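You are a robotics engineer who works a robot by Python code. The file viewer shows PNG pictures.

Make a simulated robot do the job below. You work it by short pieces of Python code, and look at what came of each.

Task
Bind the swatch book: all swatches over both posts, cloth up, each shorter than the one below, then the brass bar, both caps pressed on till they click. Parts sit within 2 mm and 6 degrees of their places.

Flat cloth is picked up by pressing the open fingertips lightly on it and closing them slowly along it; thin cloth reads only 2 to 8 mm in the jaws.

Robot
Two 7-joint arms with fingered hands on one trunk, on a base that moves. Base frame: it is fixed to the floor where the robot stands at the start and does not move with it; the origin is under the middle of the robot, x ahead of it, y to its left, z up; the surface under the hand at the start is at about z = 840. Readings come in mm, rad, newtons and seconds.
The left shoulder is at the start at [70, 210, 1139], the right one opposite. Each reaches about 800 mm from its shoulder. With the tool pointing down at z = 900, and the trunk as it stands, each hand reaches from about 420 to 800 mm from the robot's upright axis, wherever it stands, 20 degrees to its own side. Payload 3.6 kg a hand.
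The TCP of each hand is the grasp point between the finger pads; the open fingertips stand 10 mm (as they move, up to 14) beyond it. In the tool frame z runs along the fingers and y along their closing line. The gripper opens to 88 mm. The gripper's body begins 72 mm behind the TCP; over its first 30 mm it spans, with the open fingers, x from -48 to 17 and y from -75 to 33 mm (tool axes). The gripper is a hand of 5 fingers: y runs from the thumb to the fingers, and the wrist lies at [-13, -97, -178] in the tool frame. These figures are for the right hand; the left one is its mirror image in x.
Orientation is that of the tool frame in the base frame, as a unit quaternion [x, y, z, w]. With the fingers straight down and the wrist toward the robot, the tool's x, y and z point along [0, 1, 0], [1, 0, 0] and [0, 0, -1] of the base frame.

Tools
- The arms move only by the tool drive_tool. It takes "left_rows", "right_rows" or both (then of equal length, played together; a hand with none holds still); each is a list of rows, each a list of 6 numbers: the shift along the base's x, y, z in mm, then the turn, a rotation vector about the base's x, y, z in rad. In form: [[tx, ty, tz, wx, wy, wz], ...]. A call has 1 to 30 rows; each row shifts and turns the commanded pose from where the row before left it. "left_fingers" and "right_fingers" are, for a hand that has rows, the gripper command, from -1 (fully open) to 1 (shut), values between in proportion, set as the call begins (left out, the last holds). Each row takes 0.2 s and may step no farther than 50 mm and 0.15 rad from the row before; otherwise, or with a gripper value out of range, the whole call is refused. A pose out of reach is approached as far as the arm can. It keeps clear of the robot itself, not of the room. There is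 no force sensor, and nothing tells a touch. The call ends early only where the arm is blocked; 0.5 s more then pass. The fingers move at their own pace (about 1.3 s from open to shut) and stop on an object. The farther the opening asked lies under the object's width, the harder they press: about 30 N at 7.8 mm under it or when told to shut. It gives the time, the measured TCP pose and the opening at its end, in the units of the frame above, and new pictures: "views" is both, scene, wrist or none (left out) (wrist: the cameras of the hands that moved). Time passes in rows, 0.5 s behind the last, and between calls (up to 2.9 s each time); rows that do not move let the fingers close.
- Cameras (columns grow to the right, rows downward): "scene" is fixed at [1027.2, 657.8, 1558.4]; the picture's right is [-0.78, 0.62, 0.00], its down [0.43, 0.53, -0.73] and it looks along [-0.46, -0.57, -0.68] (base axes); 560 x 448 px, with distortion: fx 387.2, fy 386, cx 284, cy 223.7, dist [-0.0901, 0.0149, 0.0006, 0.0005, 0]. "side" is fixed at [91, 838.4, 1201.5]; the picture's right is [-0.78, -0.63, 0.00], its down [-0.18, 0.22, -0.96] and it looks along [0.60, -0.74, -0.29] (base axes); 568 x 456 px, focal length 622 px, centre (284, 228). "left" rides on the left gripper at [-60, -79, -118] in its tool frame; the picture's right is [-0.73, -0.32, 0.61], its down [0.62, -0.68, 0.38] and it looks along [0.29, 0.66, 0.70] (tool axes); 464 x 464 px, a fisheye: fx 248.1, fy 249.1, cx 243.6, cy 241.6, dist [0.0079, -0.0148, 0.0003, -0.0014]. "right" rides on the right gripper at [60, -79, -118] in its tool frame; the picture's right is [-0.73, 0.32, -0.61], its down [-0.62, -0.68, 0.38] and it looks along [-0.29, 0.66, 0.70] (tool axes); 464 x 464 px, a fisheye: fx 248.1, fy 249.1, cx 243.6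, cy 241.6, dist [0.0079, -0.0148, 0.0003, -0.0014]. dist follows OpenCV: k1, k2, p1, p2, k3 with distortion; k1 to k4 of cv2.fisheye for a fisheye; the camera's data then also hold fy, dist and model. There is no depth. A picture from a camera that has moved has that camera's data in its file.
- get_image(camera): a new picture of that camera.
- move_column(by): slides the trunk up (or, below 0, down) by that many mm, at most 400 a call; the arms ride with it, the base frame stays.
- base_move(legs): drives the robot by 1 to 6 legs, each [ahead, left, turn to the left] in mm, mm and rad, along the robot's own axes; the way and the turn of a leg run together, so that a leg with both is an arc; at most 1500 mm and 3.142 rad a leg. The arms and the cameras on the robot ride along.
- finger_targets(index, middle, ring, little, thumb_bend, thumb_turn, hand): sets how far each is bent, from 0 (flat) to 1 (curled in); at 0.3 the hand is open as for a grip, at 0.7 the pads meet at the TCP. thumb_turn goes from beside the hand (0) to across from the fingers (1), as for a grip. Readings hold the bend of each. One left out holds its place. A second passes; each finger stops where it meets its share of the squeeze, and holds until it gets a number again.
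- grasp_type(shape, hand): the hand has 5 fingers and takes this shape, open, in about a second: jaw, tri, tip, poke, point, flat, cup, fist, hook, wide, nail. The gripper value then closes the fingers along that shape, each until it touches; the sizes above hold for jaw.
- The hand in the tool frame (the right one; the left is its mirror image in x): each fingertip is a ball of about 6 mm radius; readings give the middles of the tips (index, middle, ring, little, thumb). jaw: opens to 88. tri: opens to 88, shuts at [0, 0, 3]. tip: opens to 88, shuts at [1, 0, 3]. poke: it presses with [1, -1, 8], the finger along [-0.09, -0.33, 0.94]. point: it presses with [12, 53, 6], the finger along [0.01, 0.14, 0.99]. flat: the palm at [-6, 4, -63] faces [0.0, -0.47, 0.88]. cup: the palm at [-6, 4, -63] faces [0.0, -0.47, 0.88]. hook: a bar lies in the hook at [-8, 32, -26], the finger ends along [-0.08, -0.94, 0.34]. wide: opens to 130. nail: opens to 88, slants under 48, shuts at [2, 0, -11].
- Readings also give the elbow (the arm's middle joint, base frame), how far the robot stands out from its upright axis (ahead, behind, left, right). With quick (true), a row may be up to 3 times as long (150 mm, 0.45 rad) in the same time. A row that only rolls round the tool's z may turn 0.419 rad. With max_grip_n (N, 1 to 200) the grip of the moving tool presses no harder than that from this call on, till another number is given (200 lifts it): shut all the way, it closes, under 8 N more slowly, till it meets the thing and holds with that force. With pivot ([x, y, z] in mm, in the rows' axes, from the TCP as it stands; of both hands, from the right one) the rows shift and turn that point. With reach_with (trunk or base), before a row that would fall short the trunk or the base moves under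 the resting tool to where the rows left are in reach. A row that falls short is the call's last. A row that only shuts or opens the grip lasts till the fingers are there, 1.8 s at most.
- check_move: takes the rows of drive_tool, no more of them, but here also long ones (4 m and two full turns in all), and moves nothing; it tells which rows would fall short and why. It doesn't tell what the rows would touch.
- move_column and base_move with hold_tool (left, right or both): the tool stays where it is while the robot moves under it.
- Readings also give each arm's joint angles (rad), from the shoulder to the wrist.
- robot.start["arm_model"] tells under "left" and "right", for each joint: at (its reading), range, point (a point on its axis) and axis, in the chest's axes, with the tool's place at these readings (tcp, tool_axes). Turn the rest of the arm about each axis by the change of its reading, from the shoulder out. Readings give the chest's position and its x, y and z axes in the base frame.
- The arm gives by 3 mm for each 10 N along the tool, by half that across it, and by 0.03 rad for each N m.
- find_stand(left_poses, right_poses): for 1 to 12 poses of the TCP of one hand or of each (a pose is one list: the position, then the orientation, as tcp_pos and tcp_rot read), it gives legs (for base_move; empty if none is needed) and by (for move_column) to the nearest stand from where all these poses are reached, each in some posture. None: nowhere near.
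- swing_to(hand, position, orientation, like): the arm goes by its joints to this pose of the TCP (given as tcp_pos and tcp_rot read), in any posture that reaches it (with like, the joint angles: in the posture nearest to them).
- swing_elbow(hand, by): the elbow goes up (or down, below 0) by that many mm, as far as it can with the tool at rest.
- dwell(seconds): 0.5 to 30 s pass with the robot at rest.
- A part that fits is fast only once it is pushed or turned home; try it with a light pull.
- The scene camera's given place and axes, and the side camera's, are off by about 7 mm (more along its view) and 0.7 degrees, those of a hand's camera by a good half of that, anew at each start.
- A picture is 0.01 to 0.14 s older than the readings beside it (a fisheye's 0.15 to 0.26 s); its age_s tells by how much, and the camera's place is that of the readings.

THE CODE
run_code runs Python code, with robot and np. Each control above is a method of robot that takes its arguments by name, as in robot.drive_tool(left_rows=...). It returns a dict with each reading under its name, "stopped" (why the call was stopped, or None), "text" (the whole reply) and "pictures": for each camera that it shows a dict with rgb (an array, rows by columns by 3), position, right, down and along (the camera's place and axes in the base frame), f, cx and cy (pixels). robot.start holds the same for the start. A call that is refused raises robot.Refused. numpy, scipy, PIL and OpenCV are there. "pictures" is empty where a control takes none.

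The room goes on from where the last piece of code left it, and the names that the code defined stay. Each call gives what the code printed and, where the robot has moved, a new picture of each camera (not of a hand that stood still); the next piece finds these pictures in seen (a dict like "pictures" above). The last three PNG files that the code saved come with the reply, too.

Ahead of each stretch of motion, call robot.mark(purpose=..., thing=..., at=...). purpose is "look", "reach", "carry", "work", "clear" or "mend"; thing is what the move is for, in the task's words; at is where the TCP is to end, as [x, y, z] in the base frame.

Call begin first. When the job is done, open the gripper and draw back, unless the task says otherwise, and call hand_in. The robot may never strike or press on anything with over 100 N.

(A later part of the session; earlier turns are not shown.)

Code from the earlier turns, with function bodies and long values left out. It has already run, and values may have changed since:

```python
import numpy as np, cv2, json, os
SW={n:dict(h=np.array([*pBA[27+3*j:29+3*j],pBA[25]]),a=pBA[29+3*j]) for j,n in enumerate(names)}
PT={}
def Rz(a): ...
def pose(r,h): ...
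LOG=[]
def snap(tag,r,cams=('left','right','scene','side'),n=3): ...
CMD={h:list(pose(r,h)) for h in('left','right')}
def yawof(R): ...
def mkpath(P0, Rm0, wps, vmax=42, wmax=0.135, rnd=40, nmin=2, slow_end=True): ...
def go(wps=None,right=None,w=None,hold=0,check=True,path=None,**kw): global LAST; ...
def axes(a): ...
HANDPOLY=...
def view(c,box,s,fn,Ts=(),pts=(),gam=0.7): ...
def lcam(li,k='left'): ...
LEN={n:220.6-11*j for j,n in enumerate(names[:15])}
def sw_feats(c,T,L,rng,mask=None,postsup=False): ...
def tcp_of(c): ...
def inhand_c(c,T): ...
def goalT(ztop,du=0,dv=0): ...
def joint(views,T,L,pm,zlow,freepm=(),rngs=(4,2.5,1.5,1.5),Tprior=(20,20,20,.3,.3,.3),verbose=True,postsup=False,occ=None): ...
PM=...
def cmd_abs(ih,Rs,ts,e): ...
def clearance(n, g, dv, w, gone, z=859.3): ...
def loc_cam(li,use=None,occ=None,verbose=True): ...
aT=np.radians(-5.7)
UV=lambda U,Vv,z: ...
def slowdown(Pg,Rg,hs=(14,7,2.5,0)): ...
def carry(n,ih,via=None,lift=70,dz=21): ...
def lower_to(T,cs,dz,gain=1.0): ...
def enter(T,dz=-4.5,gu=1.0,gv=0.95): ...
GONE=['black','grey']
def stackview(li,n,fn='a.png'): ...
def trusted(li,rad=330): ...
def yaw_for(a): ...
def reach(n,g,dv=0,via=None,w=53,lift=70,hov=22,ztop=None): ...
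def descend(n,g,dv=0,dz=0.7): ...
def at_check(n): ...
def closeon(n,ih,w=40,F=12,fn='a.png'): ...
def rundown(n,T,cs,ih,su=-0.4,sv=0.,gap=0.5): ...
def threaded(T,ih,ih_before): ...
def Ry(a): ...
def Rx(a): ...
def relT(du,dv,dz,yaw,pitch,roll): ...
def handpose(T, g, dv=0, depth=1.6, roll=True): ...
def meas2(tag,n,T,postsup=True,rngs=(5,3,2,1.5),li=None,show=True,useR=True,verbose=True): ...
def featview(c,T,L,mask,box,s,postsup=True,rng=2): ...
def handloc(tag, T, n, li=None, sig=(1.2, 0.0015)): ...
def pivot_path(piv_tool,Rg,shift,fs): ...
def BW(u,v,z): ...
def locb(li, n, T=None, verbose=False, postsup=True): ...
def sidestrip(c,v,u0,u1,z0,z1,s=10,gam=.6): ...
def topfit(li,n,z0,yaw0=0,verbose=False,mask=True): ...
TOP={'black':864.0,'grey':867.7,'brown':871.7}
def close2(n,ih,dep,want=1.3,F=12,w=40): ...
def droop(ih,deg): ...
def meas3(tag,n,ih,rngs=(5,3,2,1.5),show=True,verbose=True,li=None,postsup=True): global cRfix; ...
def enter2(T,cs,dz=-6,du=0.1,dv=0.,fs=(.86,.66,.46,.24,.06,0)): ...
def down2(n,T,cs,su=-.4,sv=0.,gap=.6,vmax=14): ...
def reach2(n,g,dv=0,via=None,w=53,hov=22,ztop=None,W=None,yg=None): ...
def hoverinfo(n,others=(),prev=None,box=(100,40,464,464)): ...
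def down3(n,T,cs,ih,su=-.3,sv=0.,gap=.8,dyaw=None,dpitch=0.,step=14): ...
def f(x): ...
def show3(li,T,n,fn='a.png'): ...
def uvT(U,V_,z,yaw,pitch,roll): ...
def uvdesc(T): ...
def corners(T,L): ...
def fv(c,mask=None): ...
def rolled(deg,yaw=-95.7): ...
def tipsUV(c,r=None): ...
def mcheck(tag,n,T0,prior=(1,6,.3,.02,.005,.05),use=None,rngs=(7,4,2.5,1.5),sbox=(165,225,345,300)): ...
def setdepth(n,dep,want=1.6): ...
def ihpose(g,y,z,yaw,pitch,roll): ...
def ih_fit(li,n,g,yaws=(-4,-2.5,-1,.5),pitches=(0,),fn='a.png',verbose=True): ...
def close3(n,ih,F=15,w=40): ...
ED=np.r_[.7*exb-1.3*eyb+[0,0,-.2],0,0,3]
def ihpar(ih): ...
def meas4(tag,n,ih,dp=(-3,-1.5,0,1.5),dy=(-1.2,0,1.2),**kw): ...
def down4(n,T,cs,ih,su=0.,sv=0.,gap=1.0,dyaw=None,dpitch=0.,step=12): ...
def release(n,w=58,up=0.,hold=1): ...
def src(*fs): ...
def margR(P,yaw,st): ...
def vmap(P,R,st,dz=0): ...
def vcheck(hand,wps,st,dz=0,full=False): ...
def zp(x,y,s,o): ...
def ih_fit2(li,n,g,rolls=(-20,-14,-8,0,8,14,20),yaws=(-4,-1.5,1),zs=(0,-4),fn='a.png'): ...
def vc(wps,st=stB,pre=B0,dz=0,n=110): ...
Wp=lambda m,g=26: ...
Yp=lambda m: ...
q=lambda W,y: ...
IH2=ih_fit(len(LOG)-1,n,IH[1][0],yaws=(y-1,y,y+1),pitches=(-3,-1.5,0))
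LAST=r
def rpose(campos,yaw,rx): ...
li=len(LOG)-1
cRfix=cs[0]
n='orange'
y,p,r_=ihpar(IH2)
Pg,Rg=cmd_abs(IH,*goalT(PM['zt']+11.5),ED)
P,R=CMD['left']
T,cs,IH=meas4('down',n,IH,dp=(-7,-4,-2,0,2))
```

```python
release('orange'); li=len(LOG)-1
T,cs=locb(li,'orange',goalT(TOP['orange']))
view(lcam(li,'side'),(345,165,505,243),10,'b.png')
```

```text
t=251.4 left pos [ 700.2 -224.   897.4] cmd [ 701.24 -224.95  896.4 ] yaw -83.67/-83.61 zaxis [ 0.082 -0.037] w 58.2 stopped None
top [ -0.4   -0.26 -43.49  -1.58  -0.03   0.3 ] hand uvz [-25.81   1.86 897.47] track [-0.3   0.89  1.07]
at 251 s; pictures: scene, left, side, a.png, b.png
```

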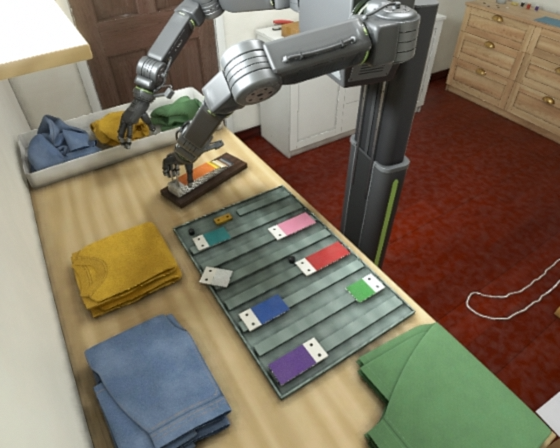

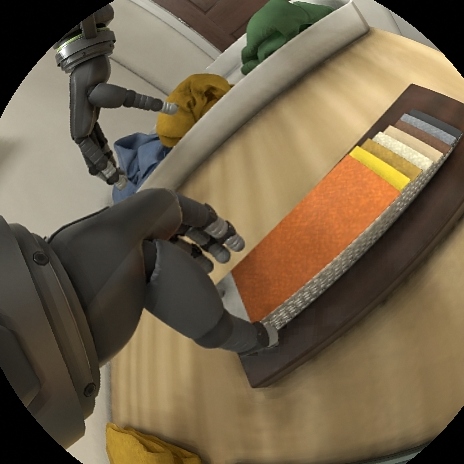

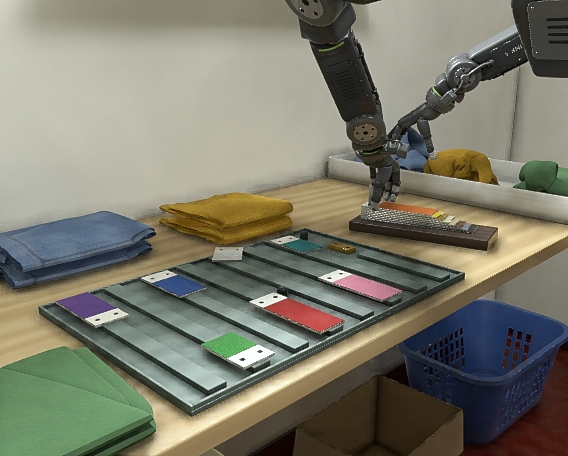

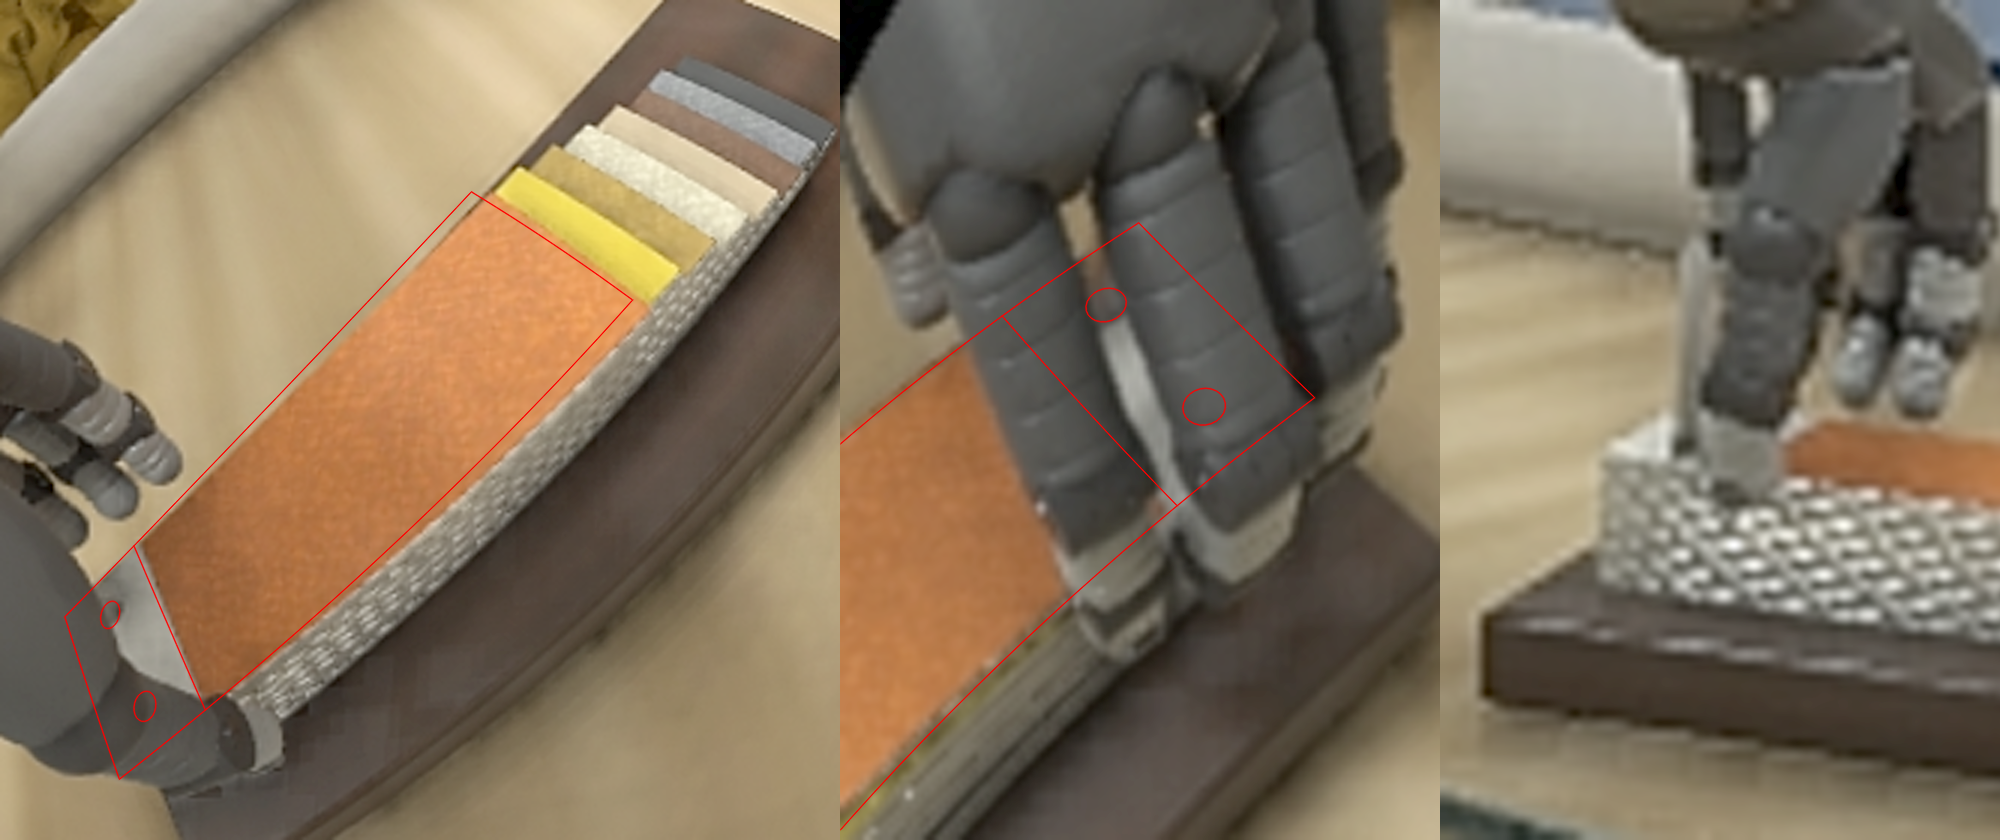

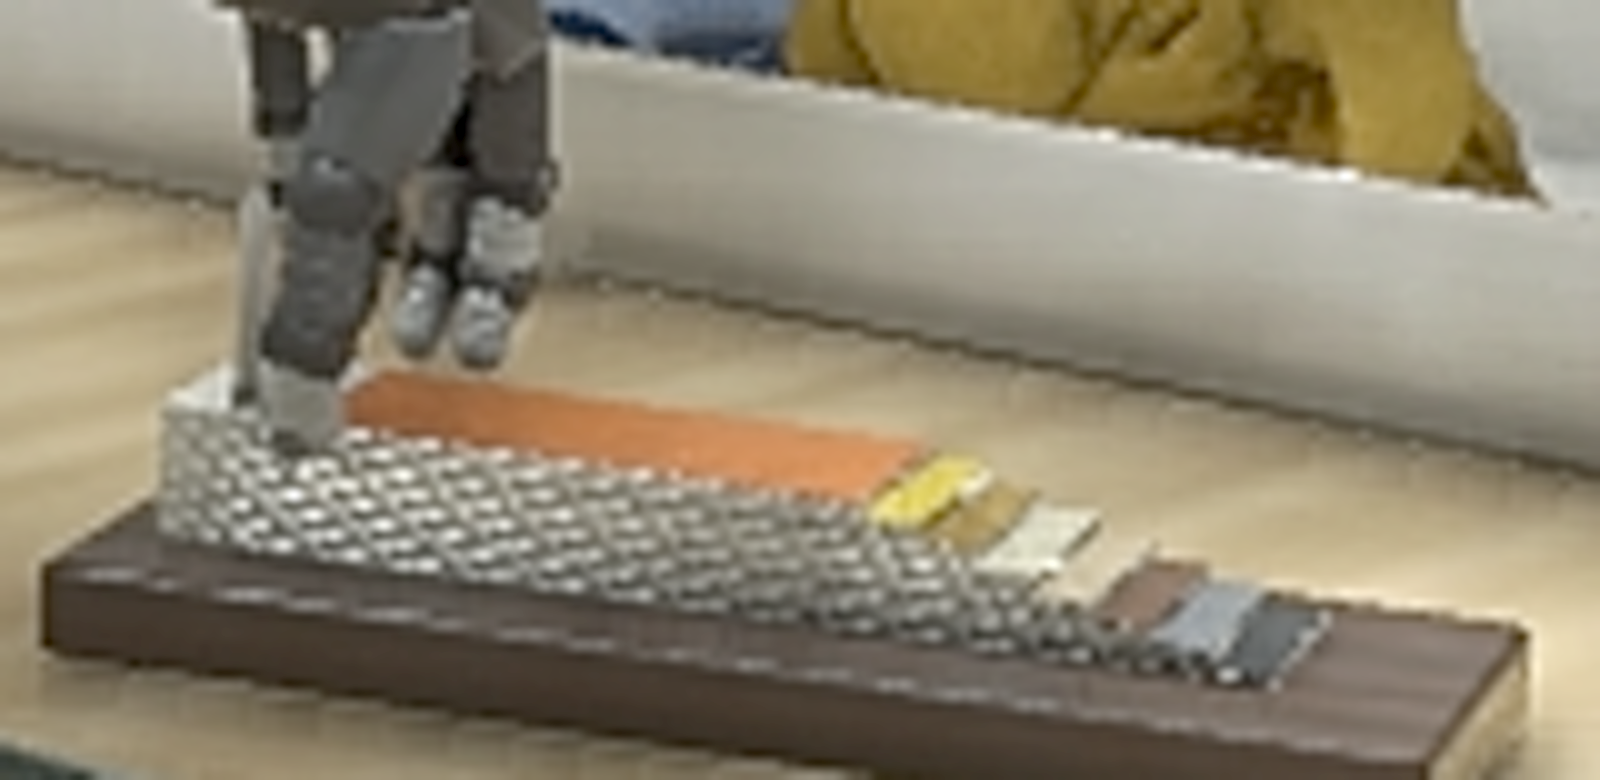

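```python
n='red'; print(PT['cap2'],clearance(n,26,0,53,GONE))
ex,ey=axes(SW[n]['a']); d=PT['cap2'][:2]-SW[n]['h'][:2]; print('cap2 in swatch frame',d@ex[:2],d@ey[:2])
```

```text
[644.905 194.303 855.654] ([(46.6, 'cap2'), (33.5, 'cap2'), (19.1, 'cap2'), (64.2, 'green')], 'own', 2.1, 2.1)
cap2 in swatch frame 29.52882653123042 -28.87534519095044
at 251 s; pictures: none, as the robot has not moved
```

```python
path,W=reach2(n,27); robot.mark(purpose='reach',thing='red swatch',at=[float(v) for v in W]); print(len(path))
go(path=path,w=53); c,T=hoverinfo(n,['pink','green'],'orange')
```

```text
18
t=256.5 left pos [591.  227.5 880.7] cmd [591.46 228.56 879.4 ] yaw -95.39/-95.60 zaxis [-0.    -0.004] w 52.7 stopped None
  cam shift [-0.59  1.01 -1.86] [-0.4  1.4  0.5] n 390 med px 0.12
red holes [618.34 225.73 856.57] yaw -5.74 pitch(head up) 0.00 roll(left up) 0.00 [ 0.01 -0.19 -0.  ] track [-1.57  0.98  0.36]
orange top 888.78 [ -0.52   0.11 -44.62  -1.31   0.02   0.05]
at 256 s; pictures: scene, left, side, a.png, b.png
```

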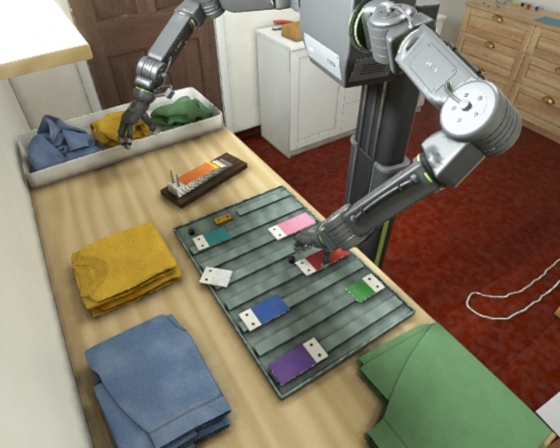

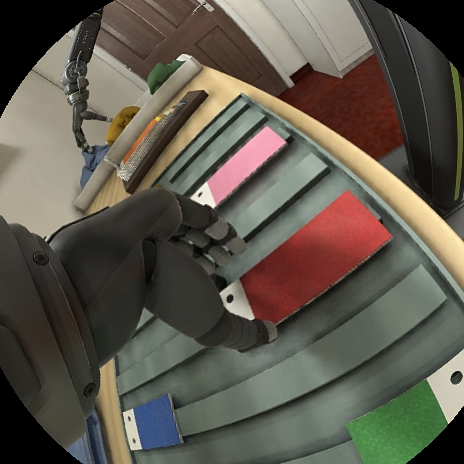

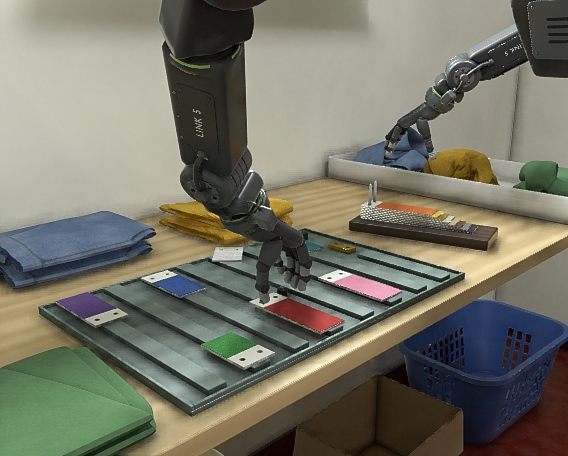

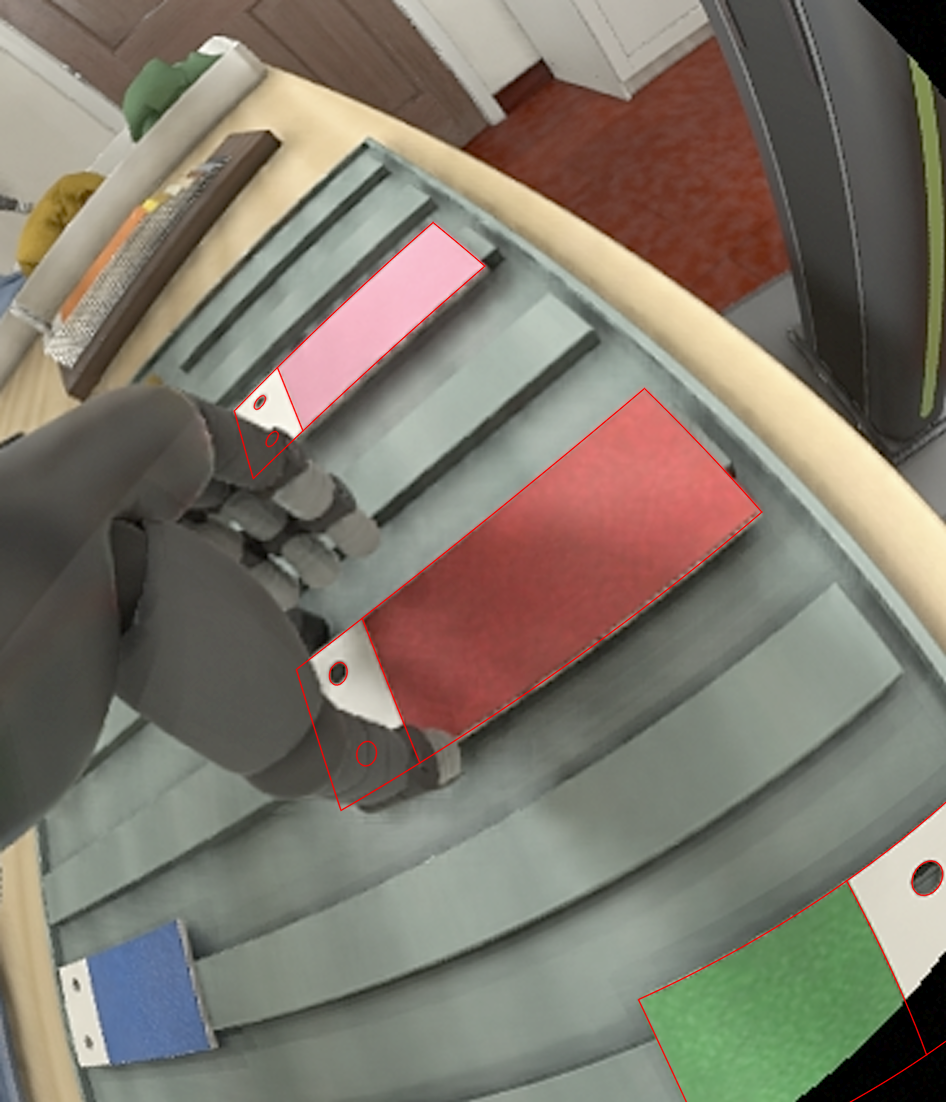

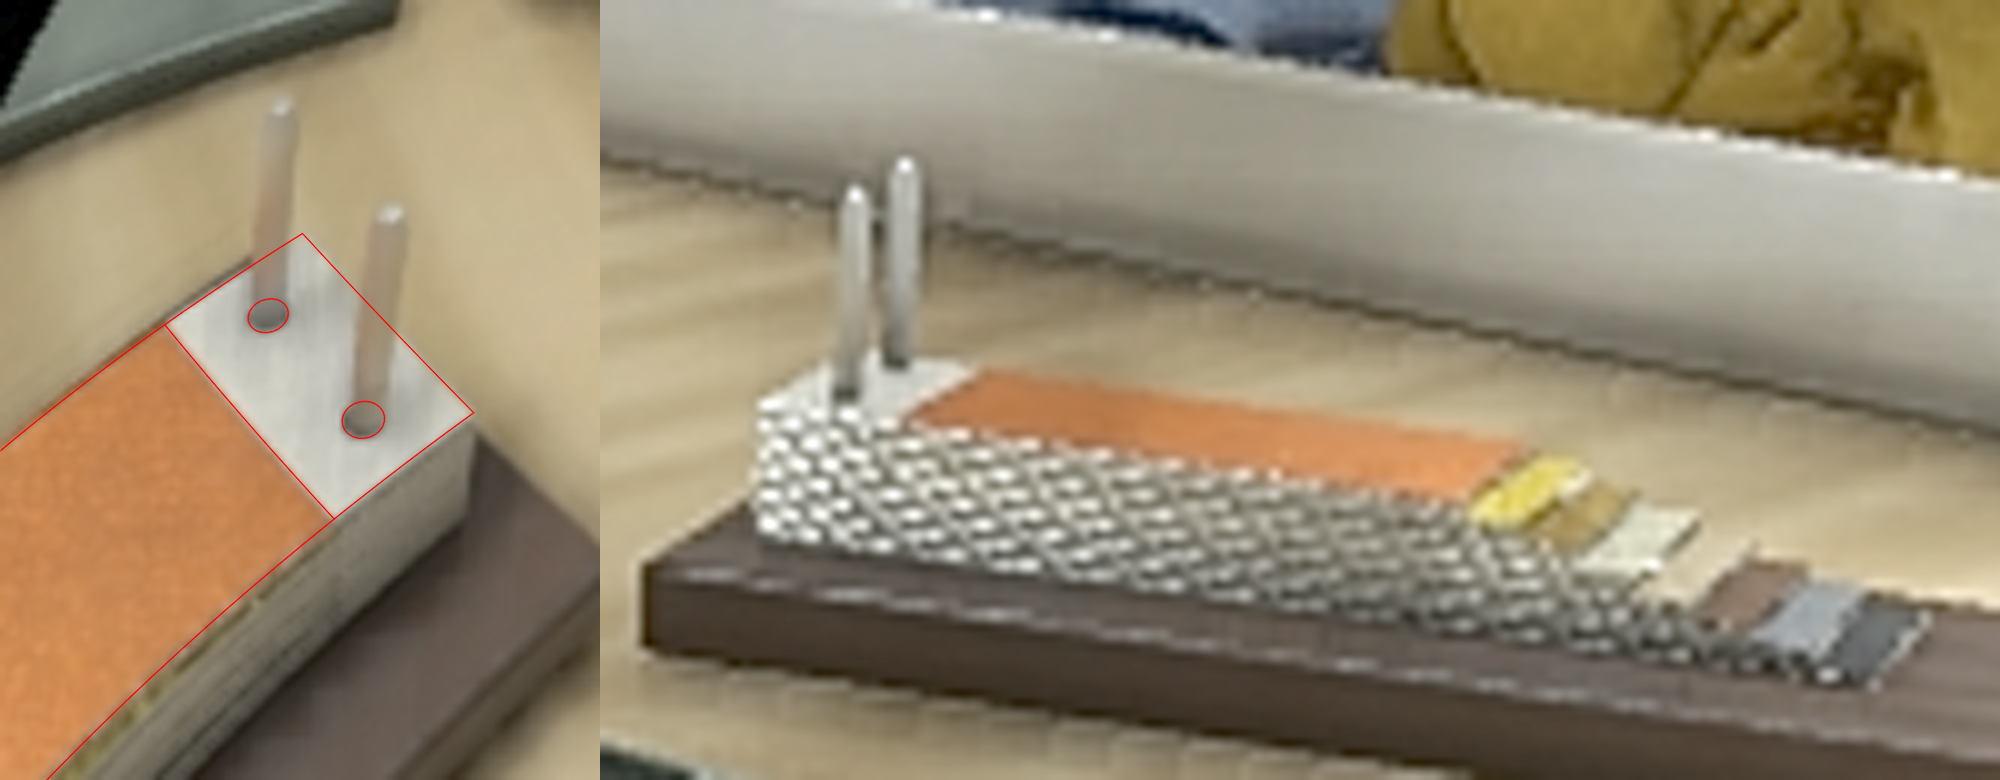

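```python
TOP['orange']=889.3
IH,dep=descend(n,27,0,2.1)
```

```text
cam shift [-0.59  1.01 -1.86] [-0.4  1.4  0.5] n 390 med px 0.12
   red holes [618.34 225.73 856.57] yaw -5.74 pitch(head up) 0.00 roll(left up) 0.00 [ 0.008 -0.191 -0.002] track [-1.57  0.98  0.36]
t=257.7 left pos [591.7 226.4 857.1] cmd [593.05 227.45 857.71] yaw -95.85/-95.97 zaxis [-0.006  0.004] w 52.7 stopped None
  cam shift [-0.33  0.71 -0.79] [-1.8  0.4 -0.1] n 344 med px 0.13
   at: depth 1.48 reading depth 0.53 inhand [27.36 -0.98  1.34] moved [0.04 0.32 0.  ]
at 258 s; pictures: scene, left, side, a.png
```

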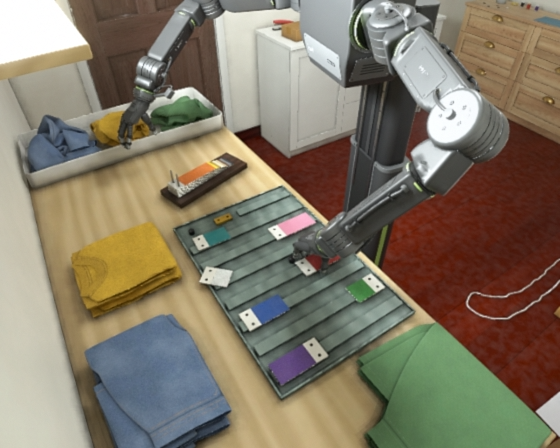

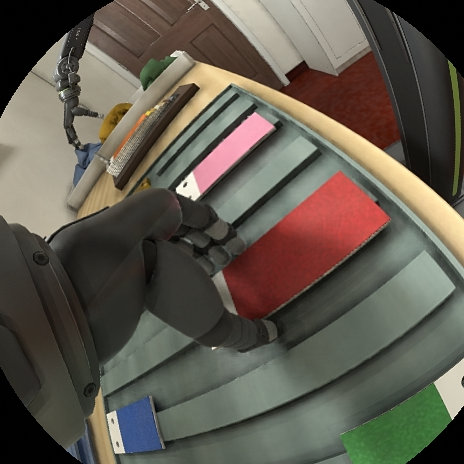

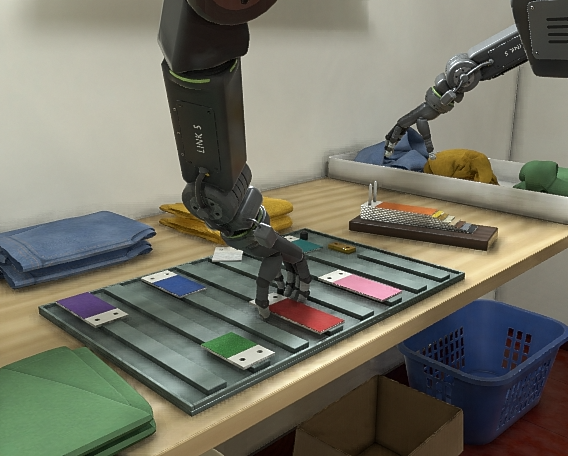

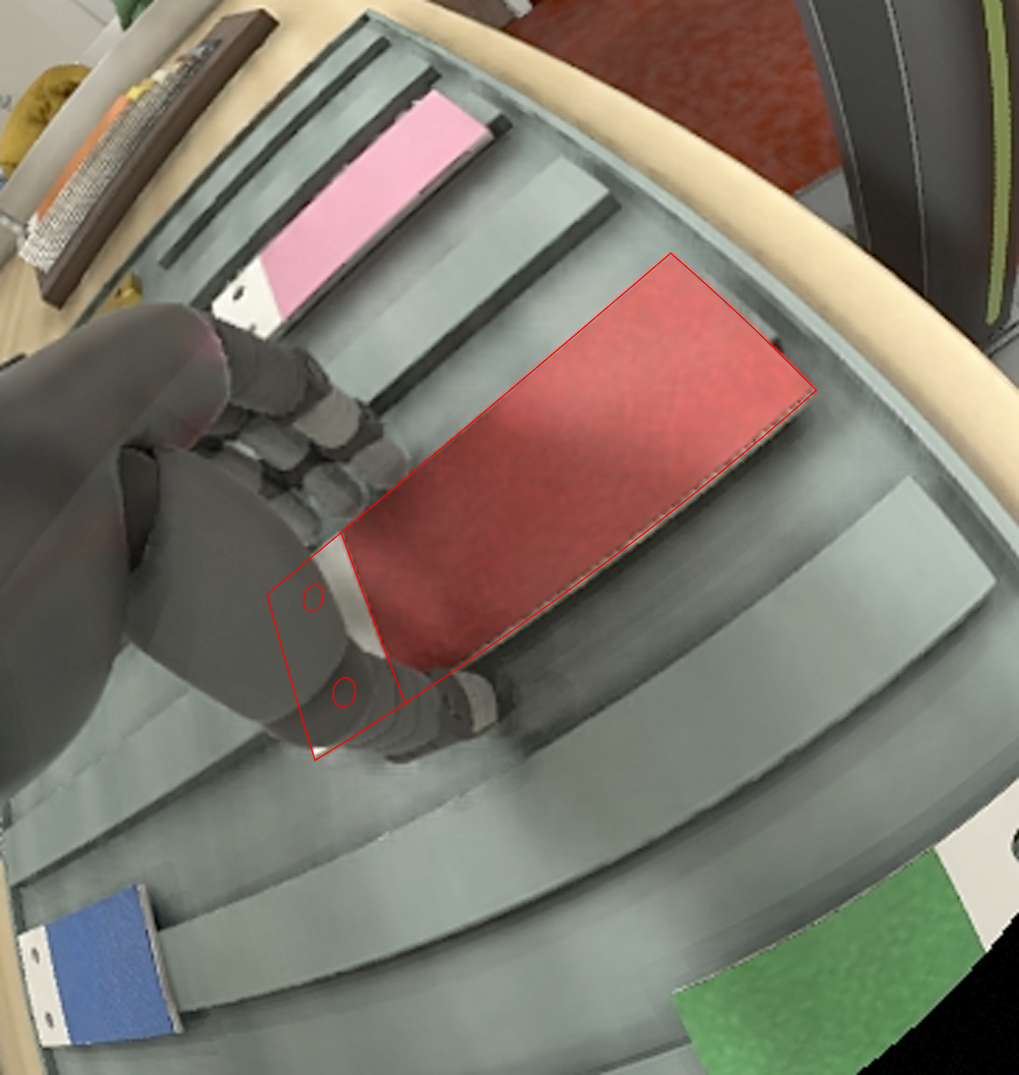

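```python
IH=close3(n,IH)
```

```text
t=259.2 left pos [591.7 226.8 857.4] cmd [593.05 227.45 857.71] yaw -95.85/-95.97 zaxis [-0.004  0.004] w 37.0 stopped None
[[-5.2, 24.8, 2.7], [9.6, 23.4, 1.7], [23.3, 26.9, -0.2], [35.7, 25.4, -10.1], [-1.2, -23.5, 2.2]]
score 20 inhand [25.61 -3.84  0.31] yaw,pitch,roll [-2.17  4.55 -0.07] at grip y,z [-2.88 -1.72] w 37.0
at 259 s; pictures: scene, left, side, a.png
```

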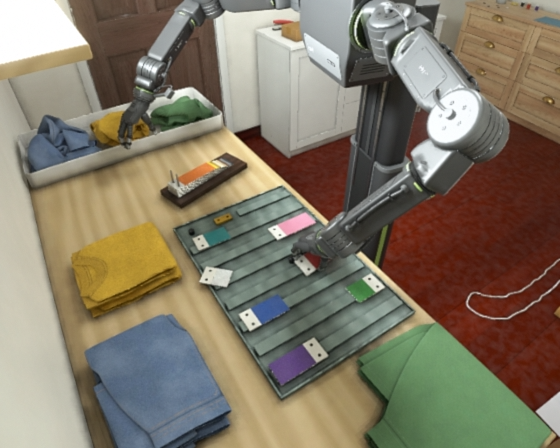

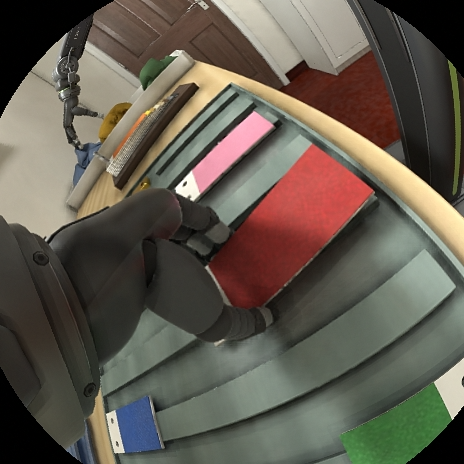

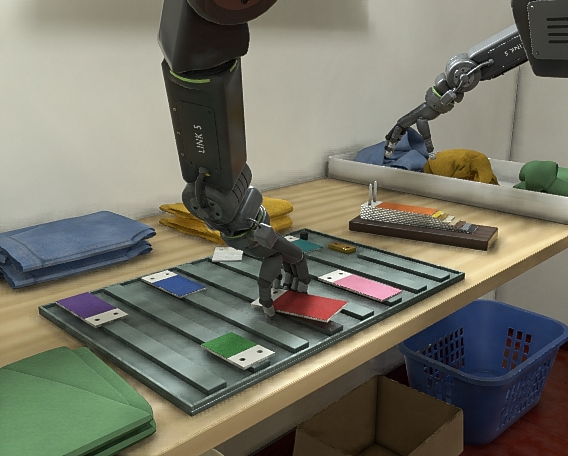

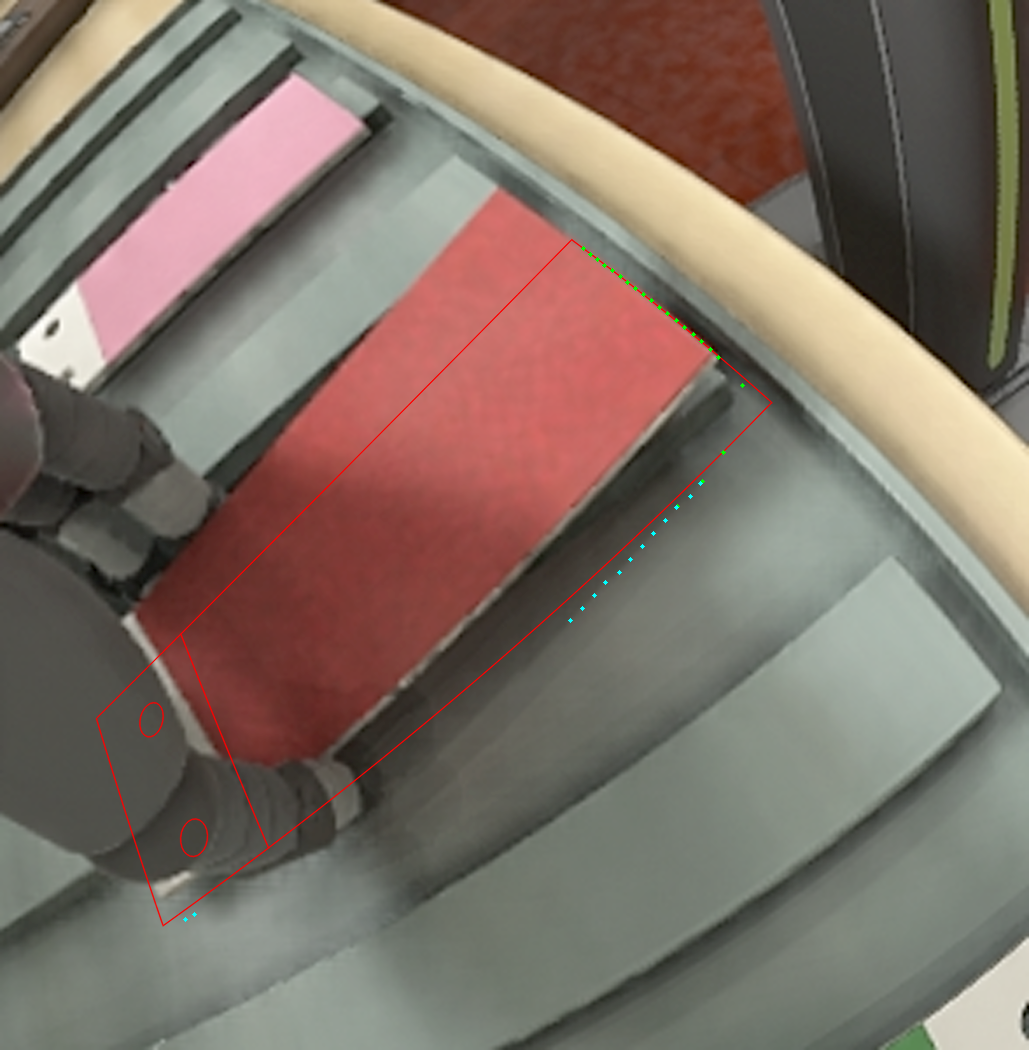

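```python
for i,l in enumerate(LOG):
    if l[0].startswith(('at_','grip','reopen')): 
        r=l[1]; print(i,l[0],'read depth %.2f'%(r['left_tcp_pos'][2]-856.57),'cam depth %.2f'%(tcp_of(lcam(i))[0][2]-856.57),'w',r['left_gripper_width'],'zax',pose(r,'left')[1][:2,2].round(3))
li=len(LOG)-1
ih,T=ih_fit2(li,n,27,rolls=(-8,0,8,14),yaws=(-8,-4,0),zs=(-5,-9,-13)); print(corners(T,LEN[n]))
view(lcam(li,'side'),(235,265,365,345),10,'b.png',[(T,LEN[n])])
```

```text
4 at_black read depth 0.33 cam depth 0.09 w 55.6 zax [-0.004  0.   ]
5 grip_black read depth 0.33 cam depth 0.10 w 41.5 zax [-0.002  0.002]
16 at_grey read depth 3.23 cam depth 4.77 w 51.4 zax [-0.004  0.   ]
17 grip_grey read depth 3.43 cam depth 3.52 w 43.7 zax [-0.004  0.   ]
23 at_grey3 read depth 4.13 cam depth 6.11 w 53.0 zax [-0.001 -0.004]
24 at_grey3 read depth 4.13 cam depth 6.11 w 53.0 zax [-0.001 -0.004]
25 grip_grey3 read depth 4.03 cam depth 5.95 w 41.5 zax [ 0.002 -0.001]
33 at_brown read depth -0.17 cam depth 0.76 w 51.4 zax [ 0. -0.]
34 grip_brown read depth 0.03 cam depth 0.96 w 39.1 zax [ 0. -0.]
35 at_brown2 read depth 1.93 cam depth 2.07 w 50.9 zax [ 0. -0.]
36 grip_brown read depth 1.83 cam depth 1.84 w 42.2 zax [ 0. -0.]
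47 at_brown3 read depth 63.13 cam depth 63.63 w 57.1 zax [0.273 0.079]
48 grip_brown3 read depth 64.03 cam depth 64.41 w 42.3 zax [0.273 0.079]
56 at_tan read depth 1.43 cam depth 2.25 w 52.9 zax [-0.008  0.   ]
57 grip_tan read depth 1.13 cam depth 1.91 w 41.9 zax [-0.006  0.002]
63 at_cream read depth 2.33 cam depth 2.16 w 53.3 zax [-0.    -0.006]
64 at_cream read depth 1.63 cam depth 2.01 w 52.9 zax [-0.    -0.006]
65 grip_cream read depth 1.13 cam depth 1.51 w 42.3 zax [-0.002 -0.008]
81 at_mustard read depth -0.87 cam depth 0.40 w 52.2 zax [ 0.006 -0.   ]
82 at_mustard read depth 1.13 cam depth 1.94 w 52.2 zax [ 0.006 -0.   ]
83 at_mustard read depth 4.23 cam depth 4.15 w 52.2 zax [ 0.006 -0.   ]
84 at_mustard read depth 2.63 cam depth 3.26 w 52.2 zax [ 0.006 -0.   ]
85 at_mustard read depth 1.43 cam depth 1.87 w 52.2 zax [ 0.006 -0.   ]
86 grip_mustard read depth 1.63 cam depth 1.96 w 41.6 zax [ 0.006 -0.   ]
97 at_yellow read depth 1.23 cam depth 2.40 w 50.8 zax [ 0.002 -0.   ]
98 at_yellow2 read depth 0.83 cam depth 1.72 w 51.2 zax [ 0.002 -0.   ]
100 grip_yellow read depth 0.83 cam depth 1.67 w 41.4 zax [ 0.002 -0.   ]
113 at_orange read depth 2.53 cam depth 3.71 w 54.0 zax [-0.002  0.002]
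114 at_orange read depth 0.53 cam depth 0.85 w 54.0 zax [-0.002  0.002]
115 grip_orange read depth 0.53 cam depth 0.85 w 41.0 zax [-0.002  0.002]
116 reopen read depth 2.73 cam depth 2.40 w 56.2 zax [-0.002  0.002]
117 grip_orange read depth 2.73 cam depth 2.33 w 42.2 zax [-0.002  0.002]
126 at_red read depth 0.53 cam depth 2.27 w 52.7 zax [-0.006  0.004]
127 grip_red read depth 0.83 cam depth 1.95 w 37.0 zax [-0.004  0.004]
score 70 inhand [27.86  1.06 -4.16] ypr [-4.49  6.17  9.14] at grip y,z [ 3.24 -7.16] [594.07 283.38 862.58   4.34  -6.35  -8.86]
[[606.1, 308.4, 857.2], [610.5, 260.5, 864.7], [474.7, 298.4, 871.9], [479.1, 250.5, 879.4]]
at 259 s; pictures: a.png, b.png
```

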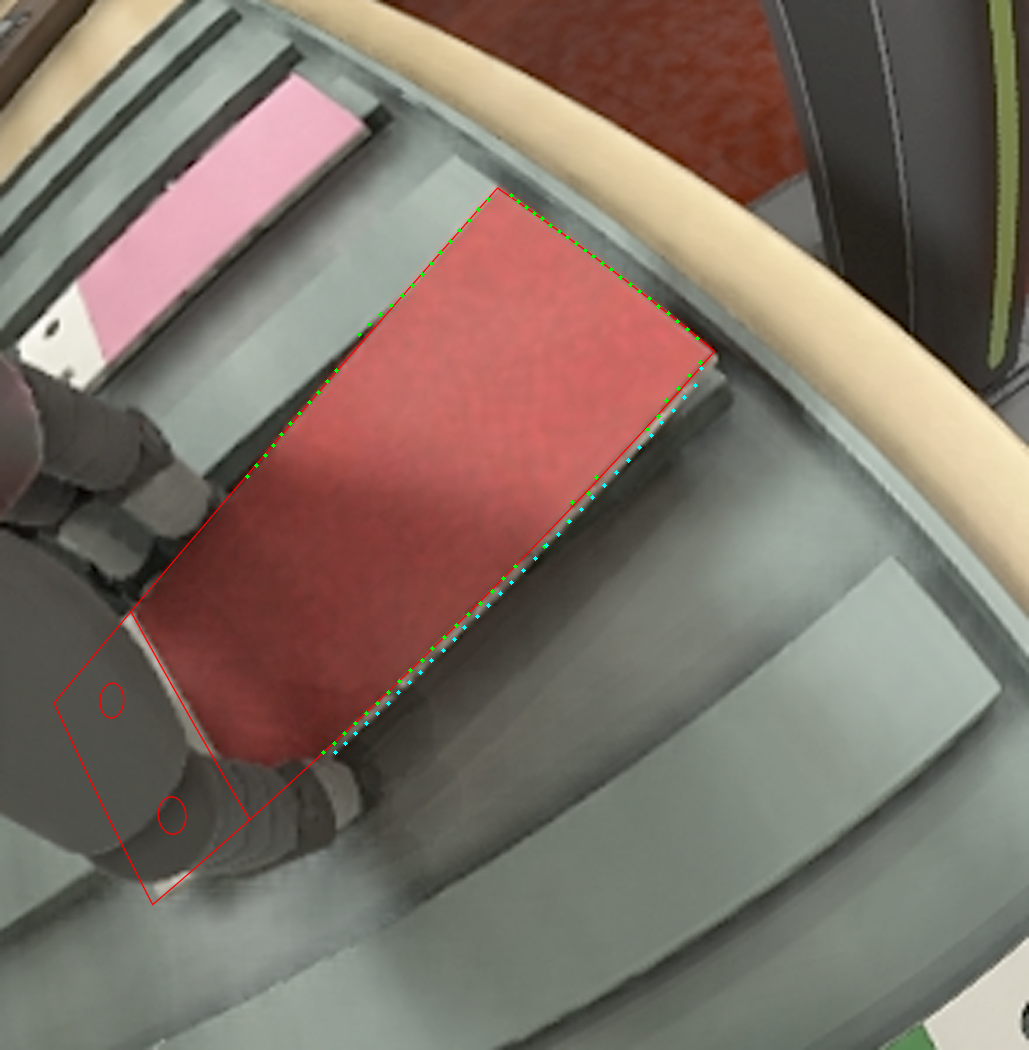

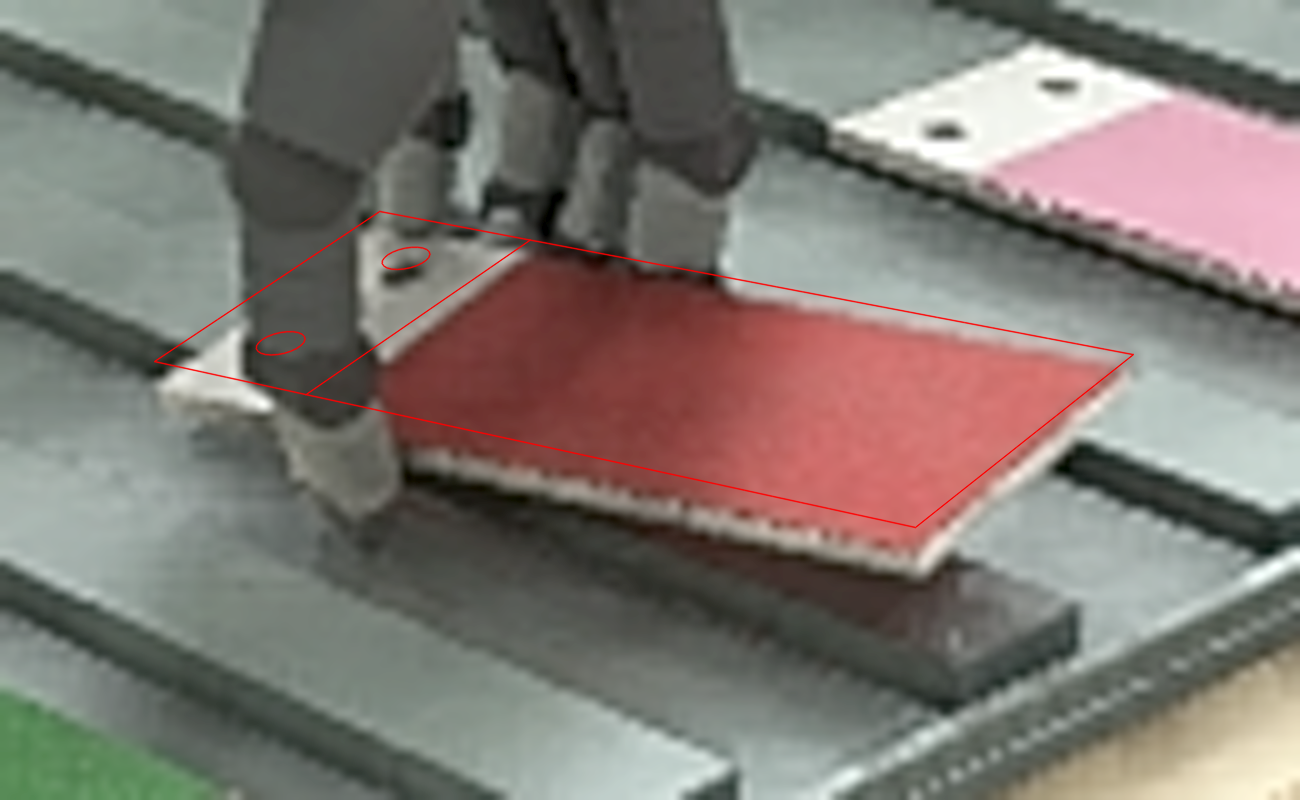

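```python
def refind(n,tag,yaws,U0,V0,use,box=(150,100,464,414),sbox=None):
    snap(tag,LAST,('left','side')); li=len(LOG)-1; c=loc_cam(li,use=use); best=None
    for yw in yaws:
      for dV in (-2,2):
        T0=(Rz(aT+np.radians(yw)),UV(U0,V0+dV,856.6)); T,_,_=joint([fv(c,HANDPOLY)],T0,LEN[n],PM,0,rngs=(7,4,2.5,1.5),Tprior=(3,3,2,.05,.05,.05),verbose=False)
        F=sw_feats(c,T,LEN[n],2,HANDPOLY,True); res=((c.proj(F['P']@T[0].T+T[1])-F['m'])*F['n']).sum(1); k=np.isin(F['tag'],(1,3,4,6)); sc=np.exp(-(res[k]/.45)**2).sum()
        if best is None or sc>best[0]: best=(sc,T)
    T=best[1]; ih=inhand_c(c,T); print('score %.0f'%best[0],uvdesc(T),'inhand',ih[1].round(2),ihpar(ih).round(2),'vision depth %.2f reading depth %.2f'%(tcp_of(c)[0][2]-856.57,LAST['left_tcp_pos'][2]-856.57))
    view(c,box,3.2,'a.png',[(T,LEN[n])])
    if sbox: view(lcam(li,'side'),sbox,10,'b.png',[(T,LEN[n])])
    return ih,T,c
P,R=CMD['left']; Pq=P+[0,0,2.1]
robot.mark(purpose='mend',thing='red swatch',at=[float(v) for v in Pq])
go(path=[(Pq,R)],w=58,hold=1)
ih,T,c=refind(n,'reopen',(0,2,4,6),594,283.5,['pink','green','blue'],sbox=(235,265,365,345))
```

```text
t=260.3 left pos [590.4 226.1 860.3] cmd [593.05 227.45 859.81] yaw -95.85/-95.97 zaxis [-0.006  0.004] w 55.1 stopped None
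  cam shift [-1.08 -0.44 -0.74] [-0.3  0.1 -0. ] n 283 med px 0.14
score 76 [594.49 284.04 857.86   3.52  -1.68  -9.18] inhand [28.45  0.95  0.67] [-3.64  1.42  9.46] vision depth 2.10 reading depth 3.73
at 260 s; pictures: scene, left, side, a.png, b.png
```

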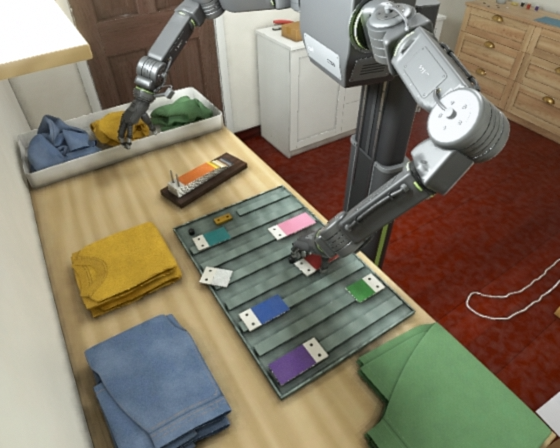

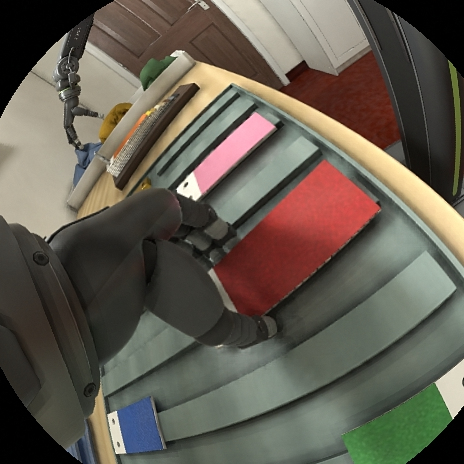

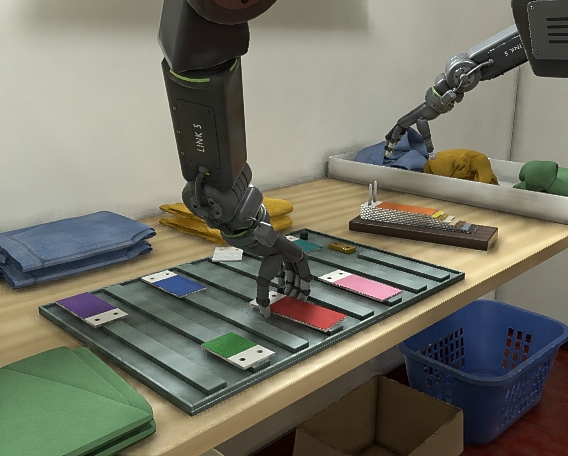

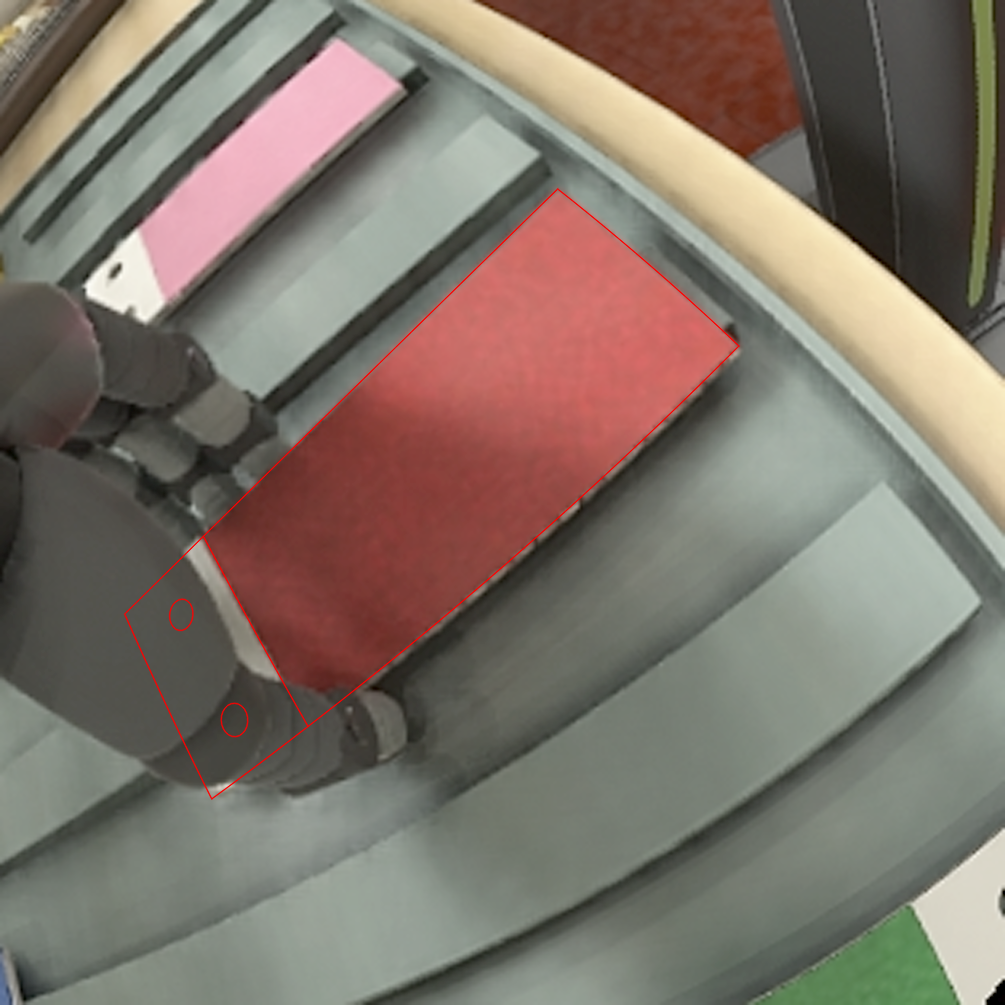

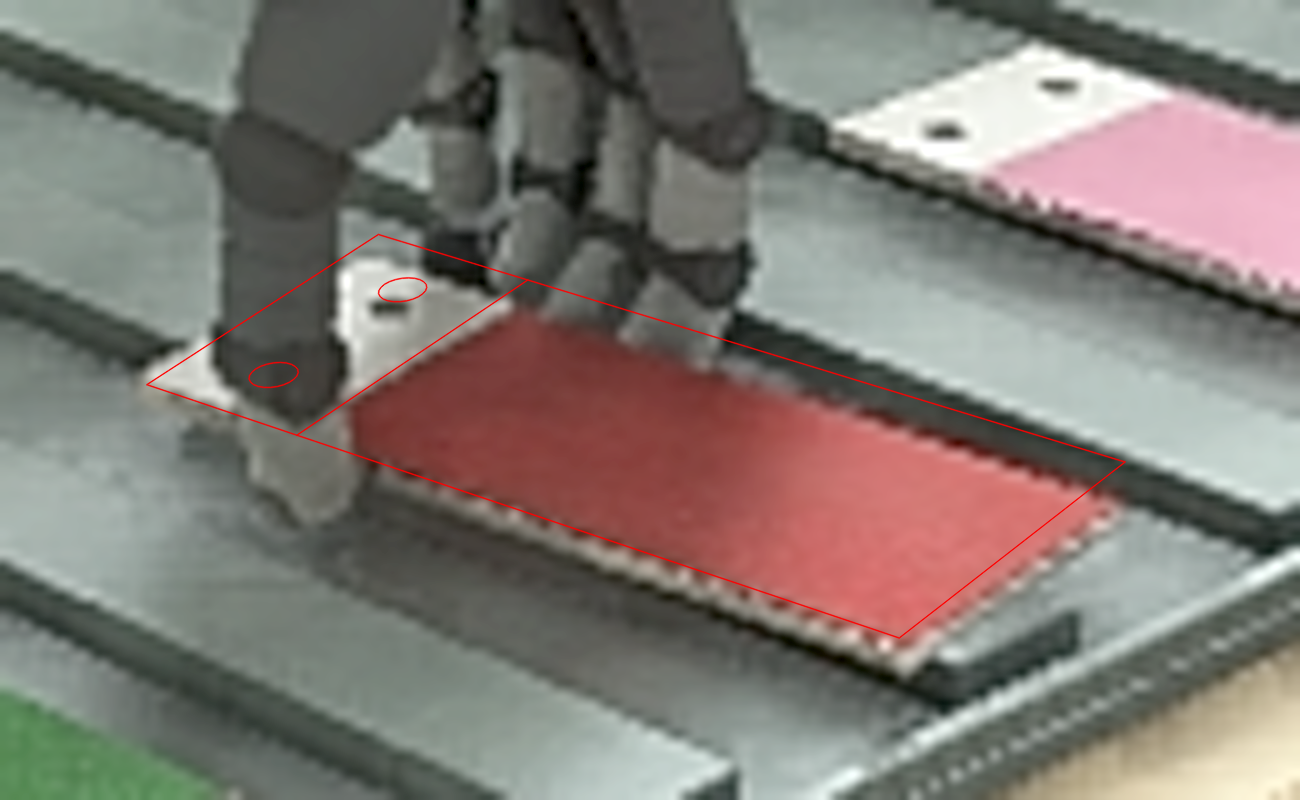

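```python
ih,T,c=refind(n,'reopen2',(0,2,4,6),594,283.5,['pink','green','blue'],sbox=(235,265,365,345))
```

```text
cam shift [-1.08 -0.43 -0.74] [-0.3  0.1 -0. ] n 283 med px 0.14
score 76 [594.49 284.01 857.84   3.5   -1.7   -9.15] inhand [28.45  0.98  0.69] [-3.62  1.45  9.43] vision depth 2.10 reading depth 3.73
at 260 s; pictures: a.png, b.png
```

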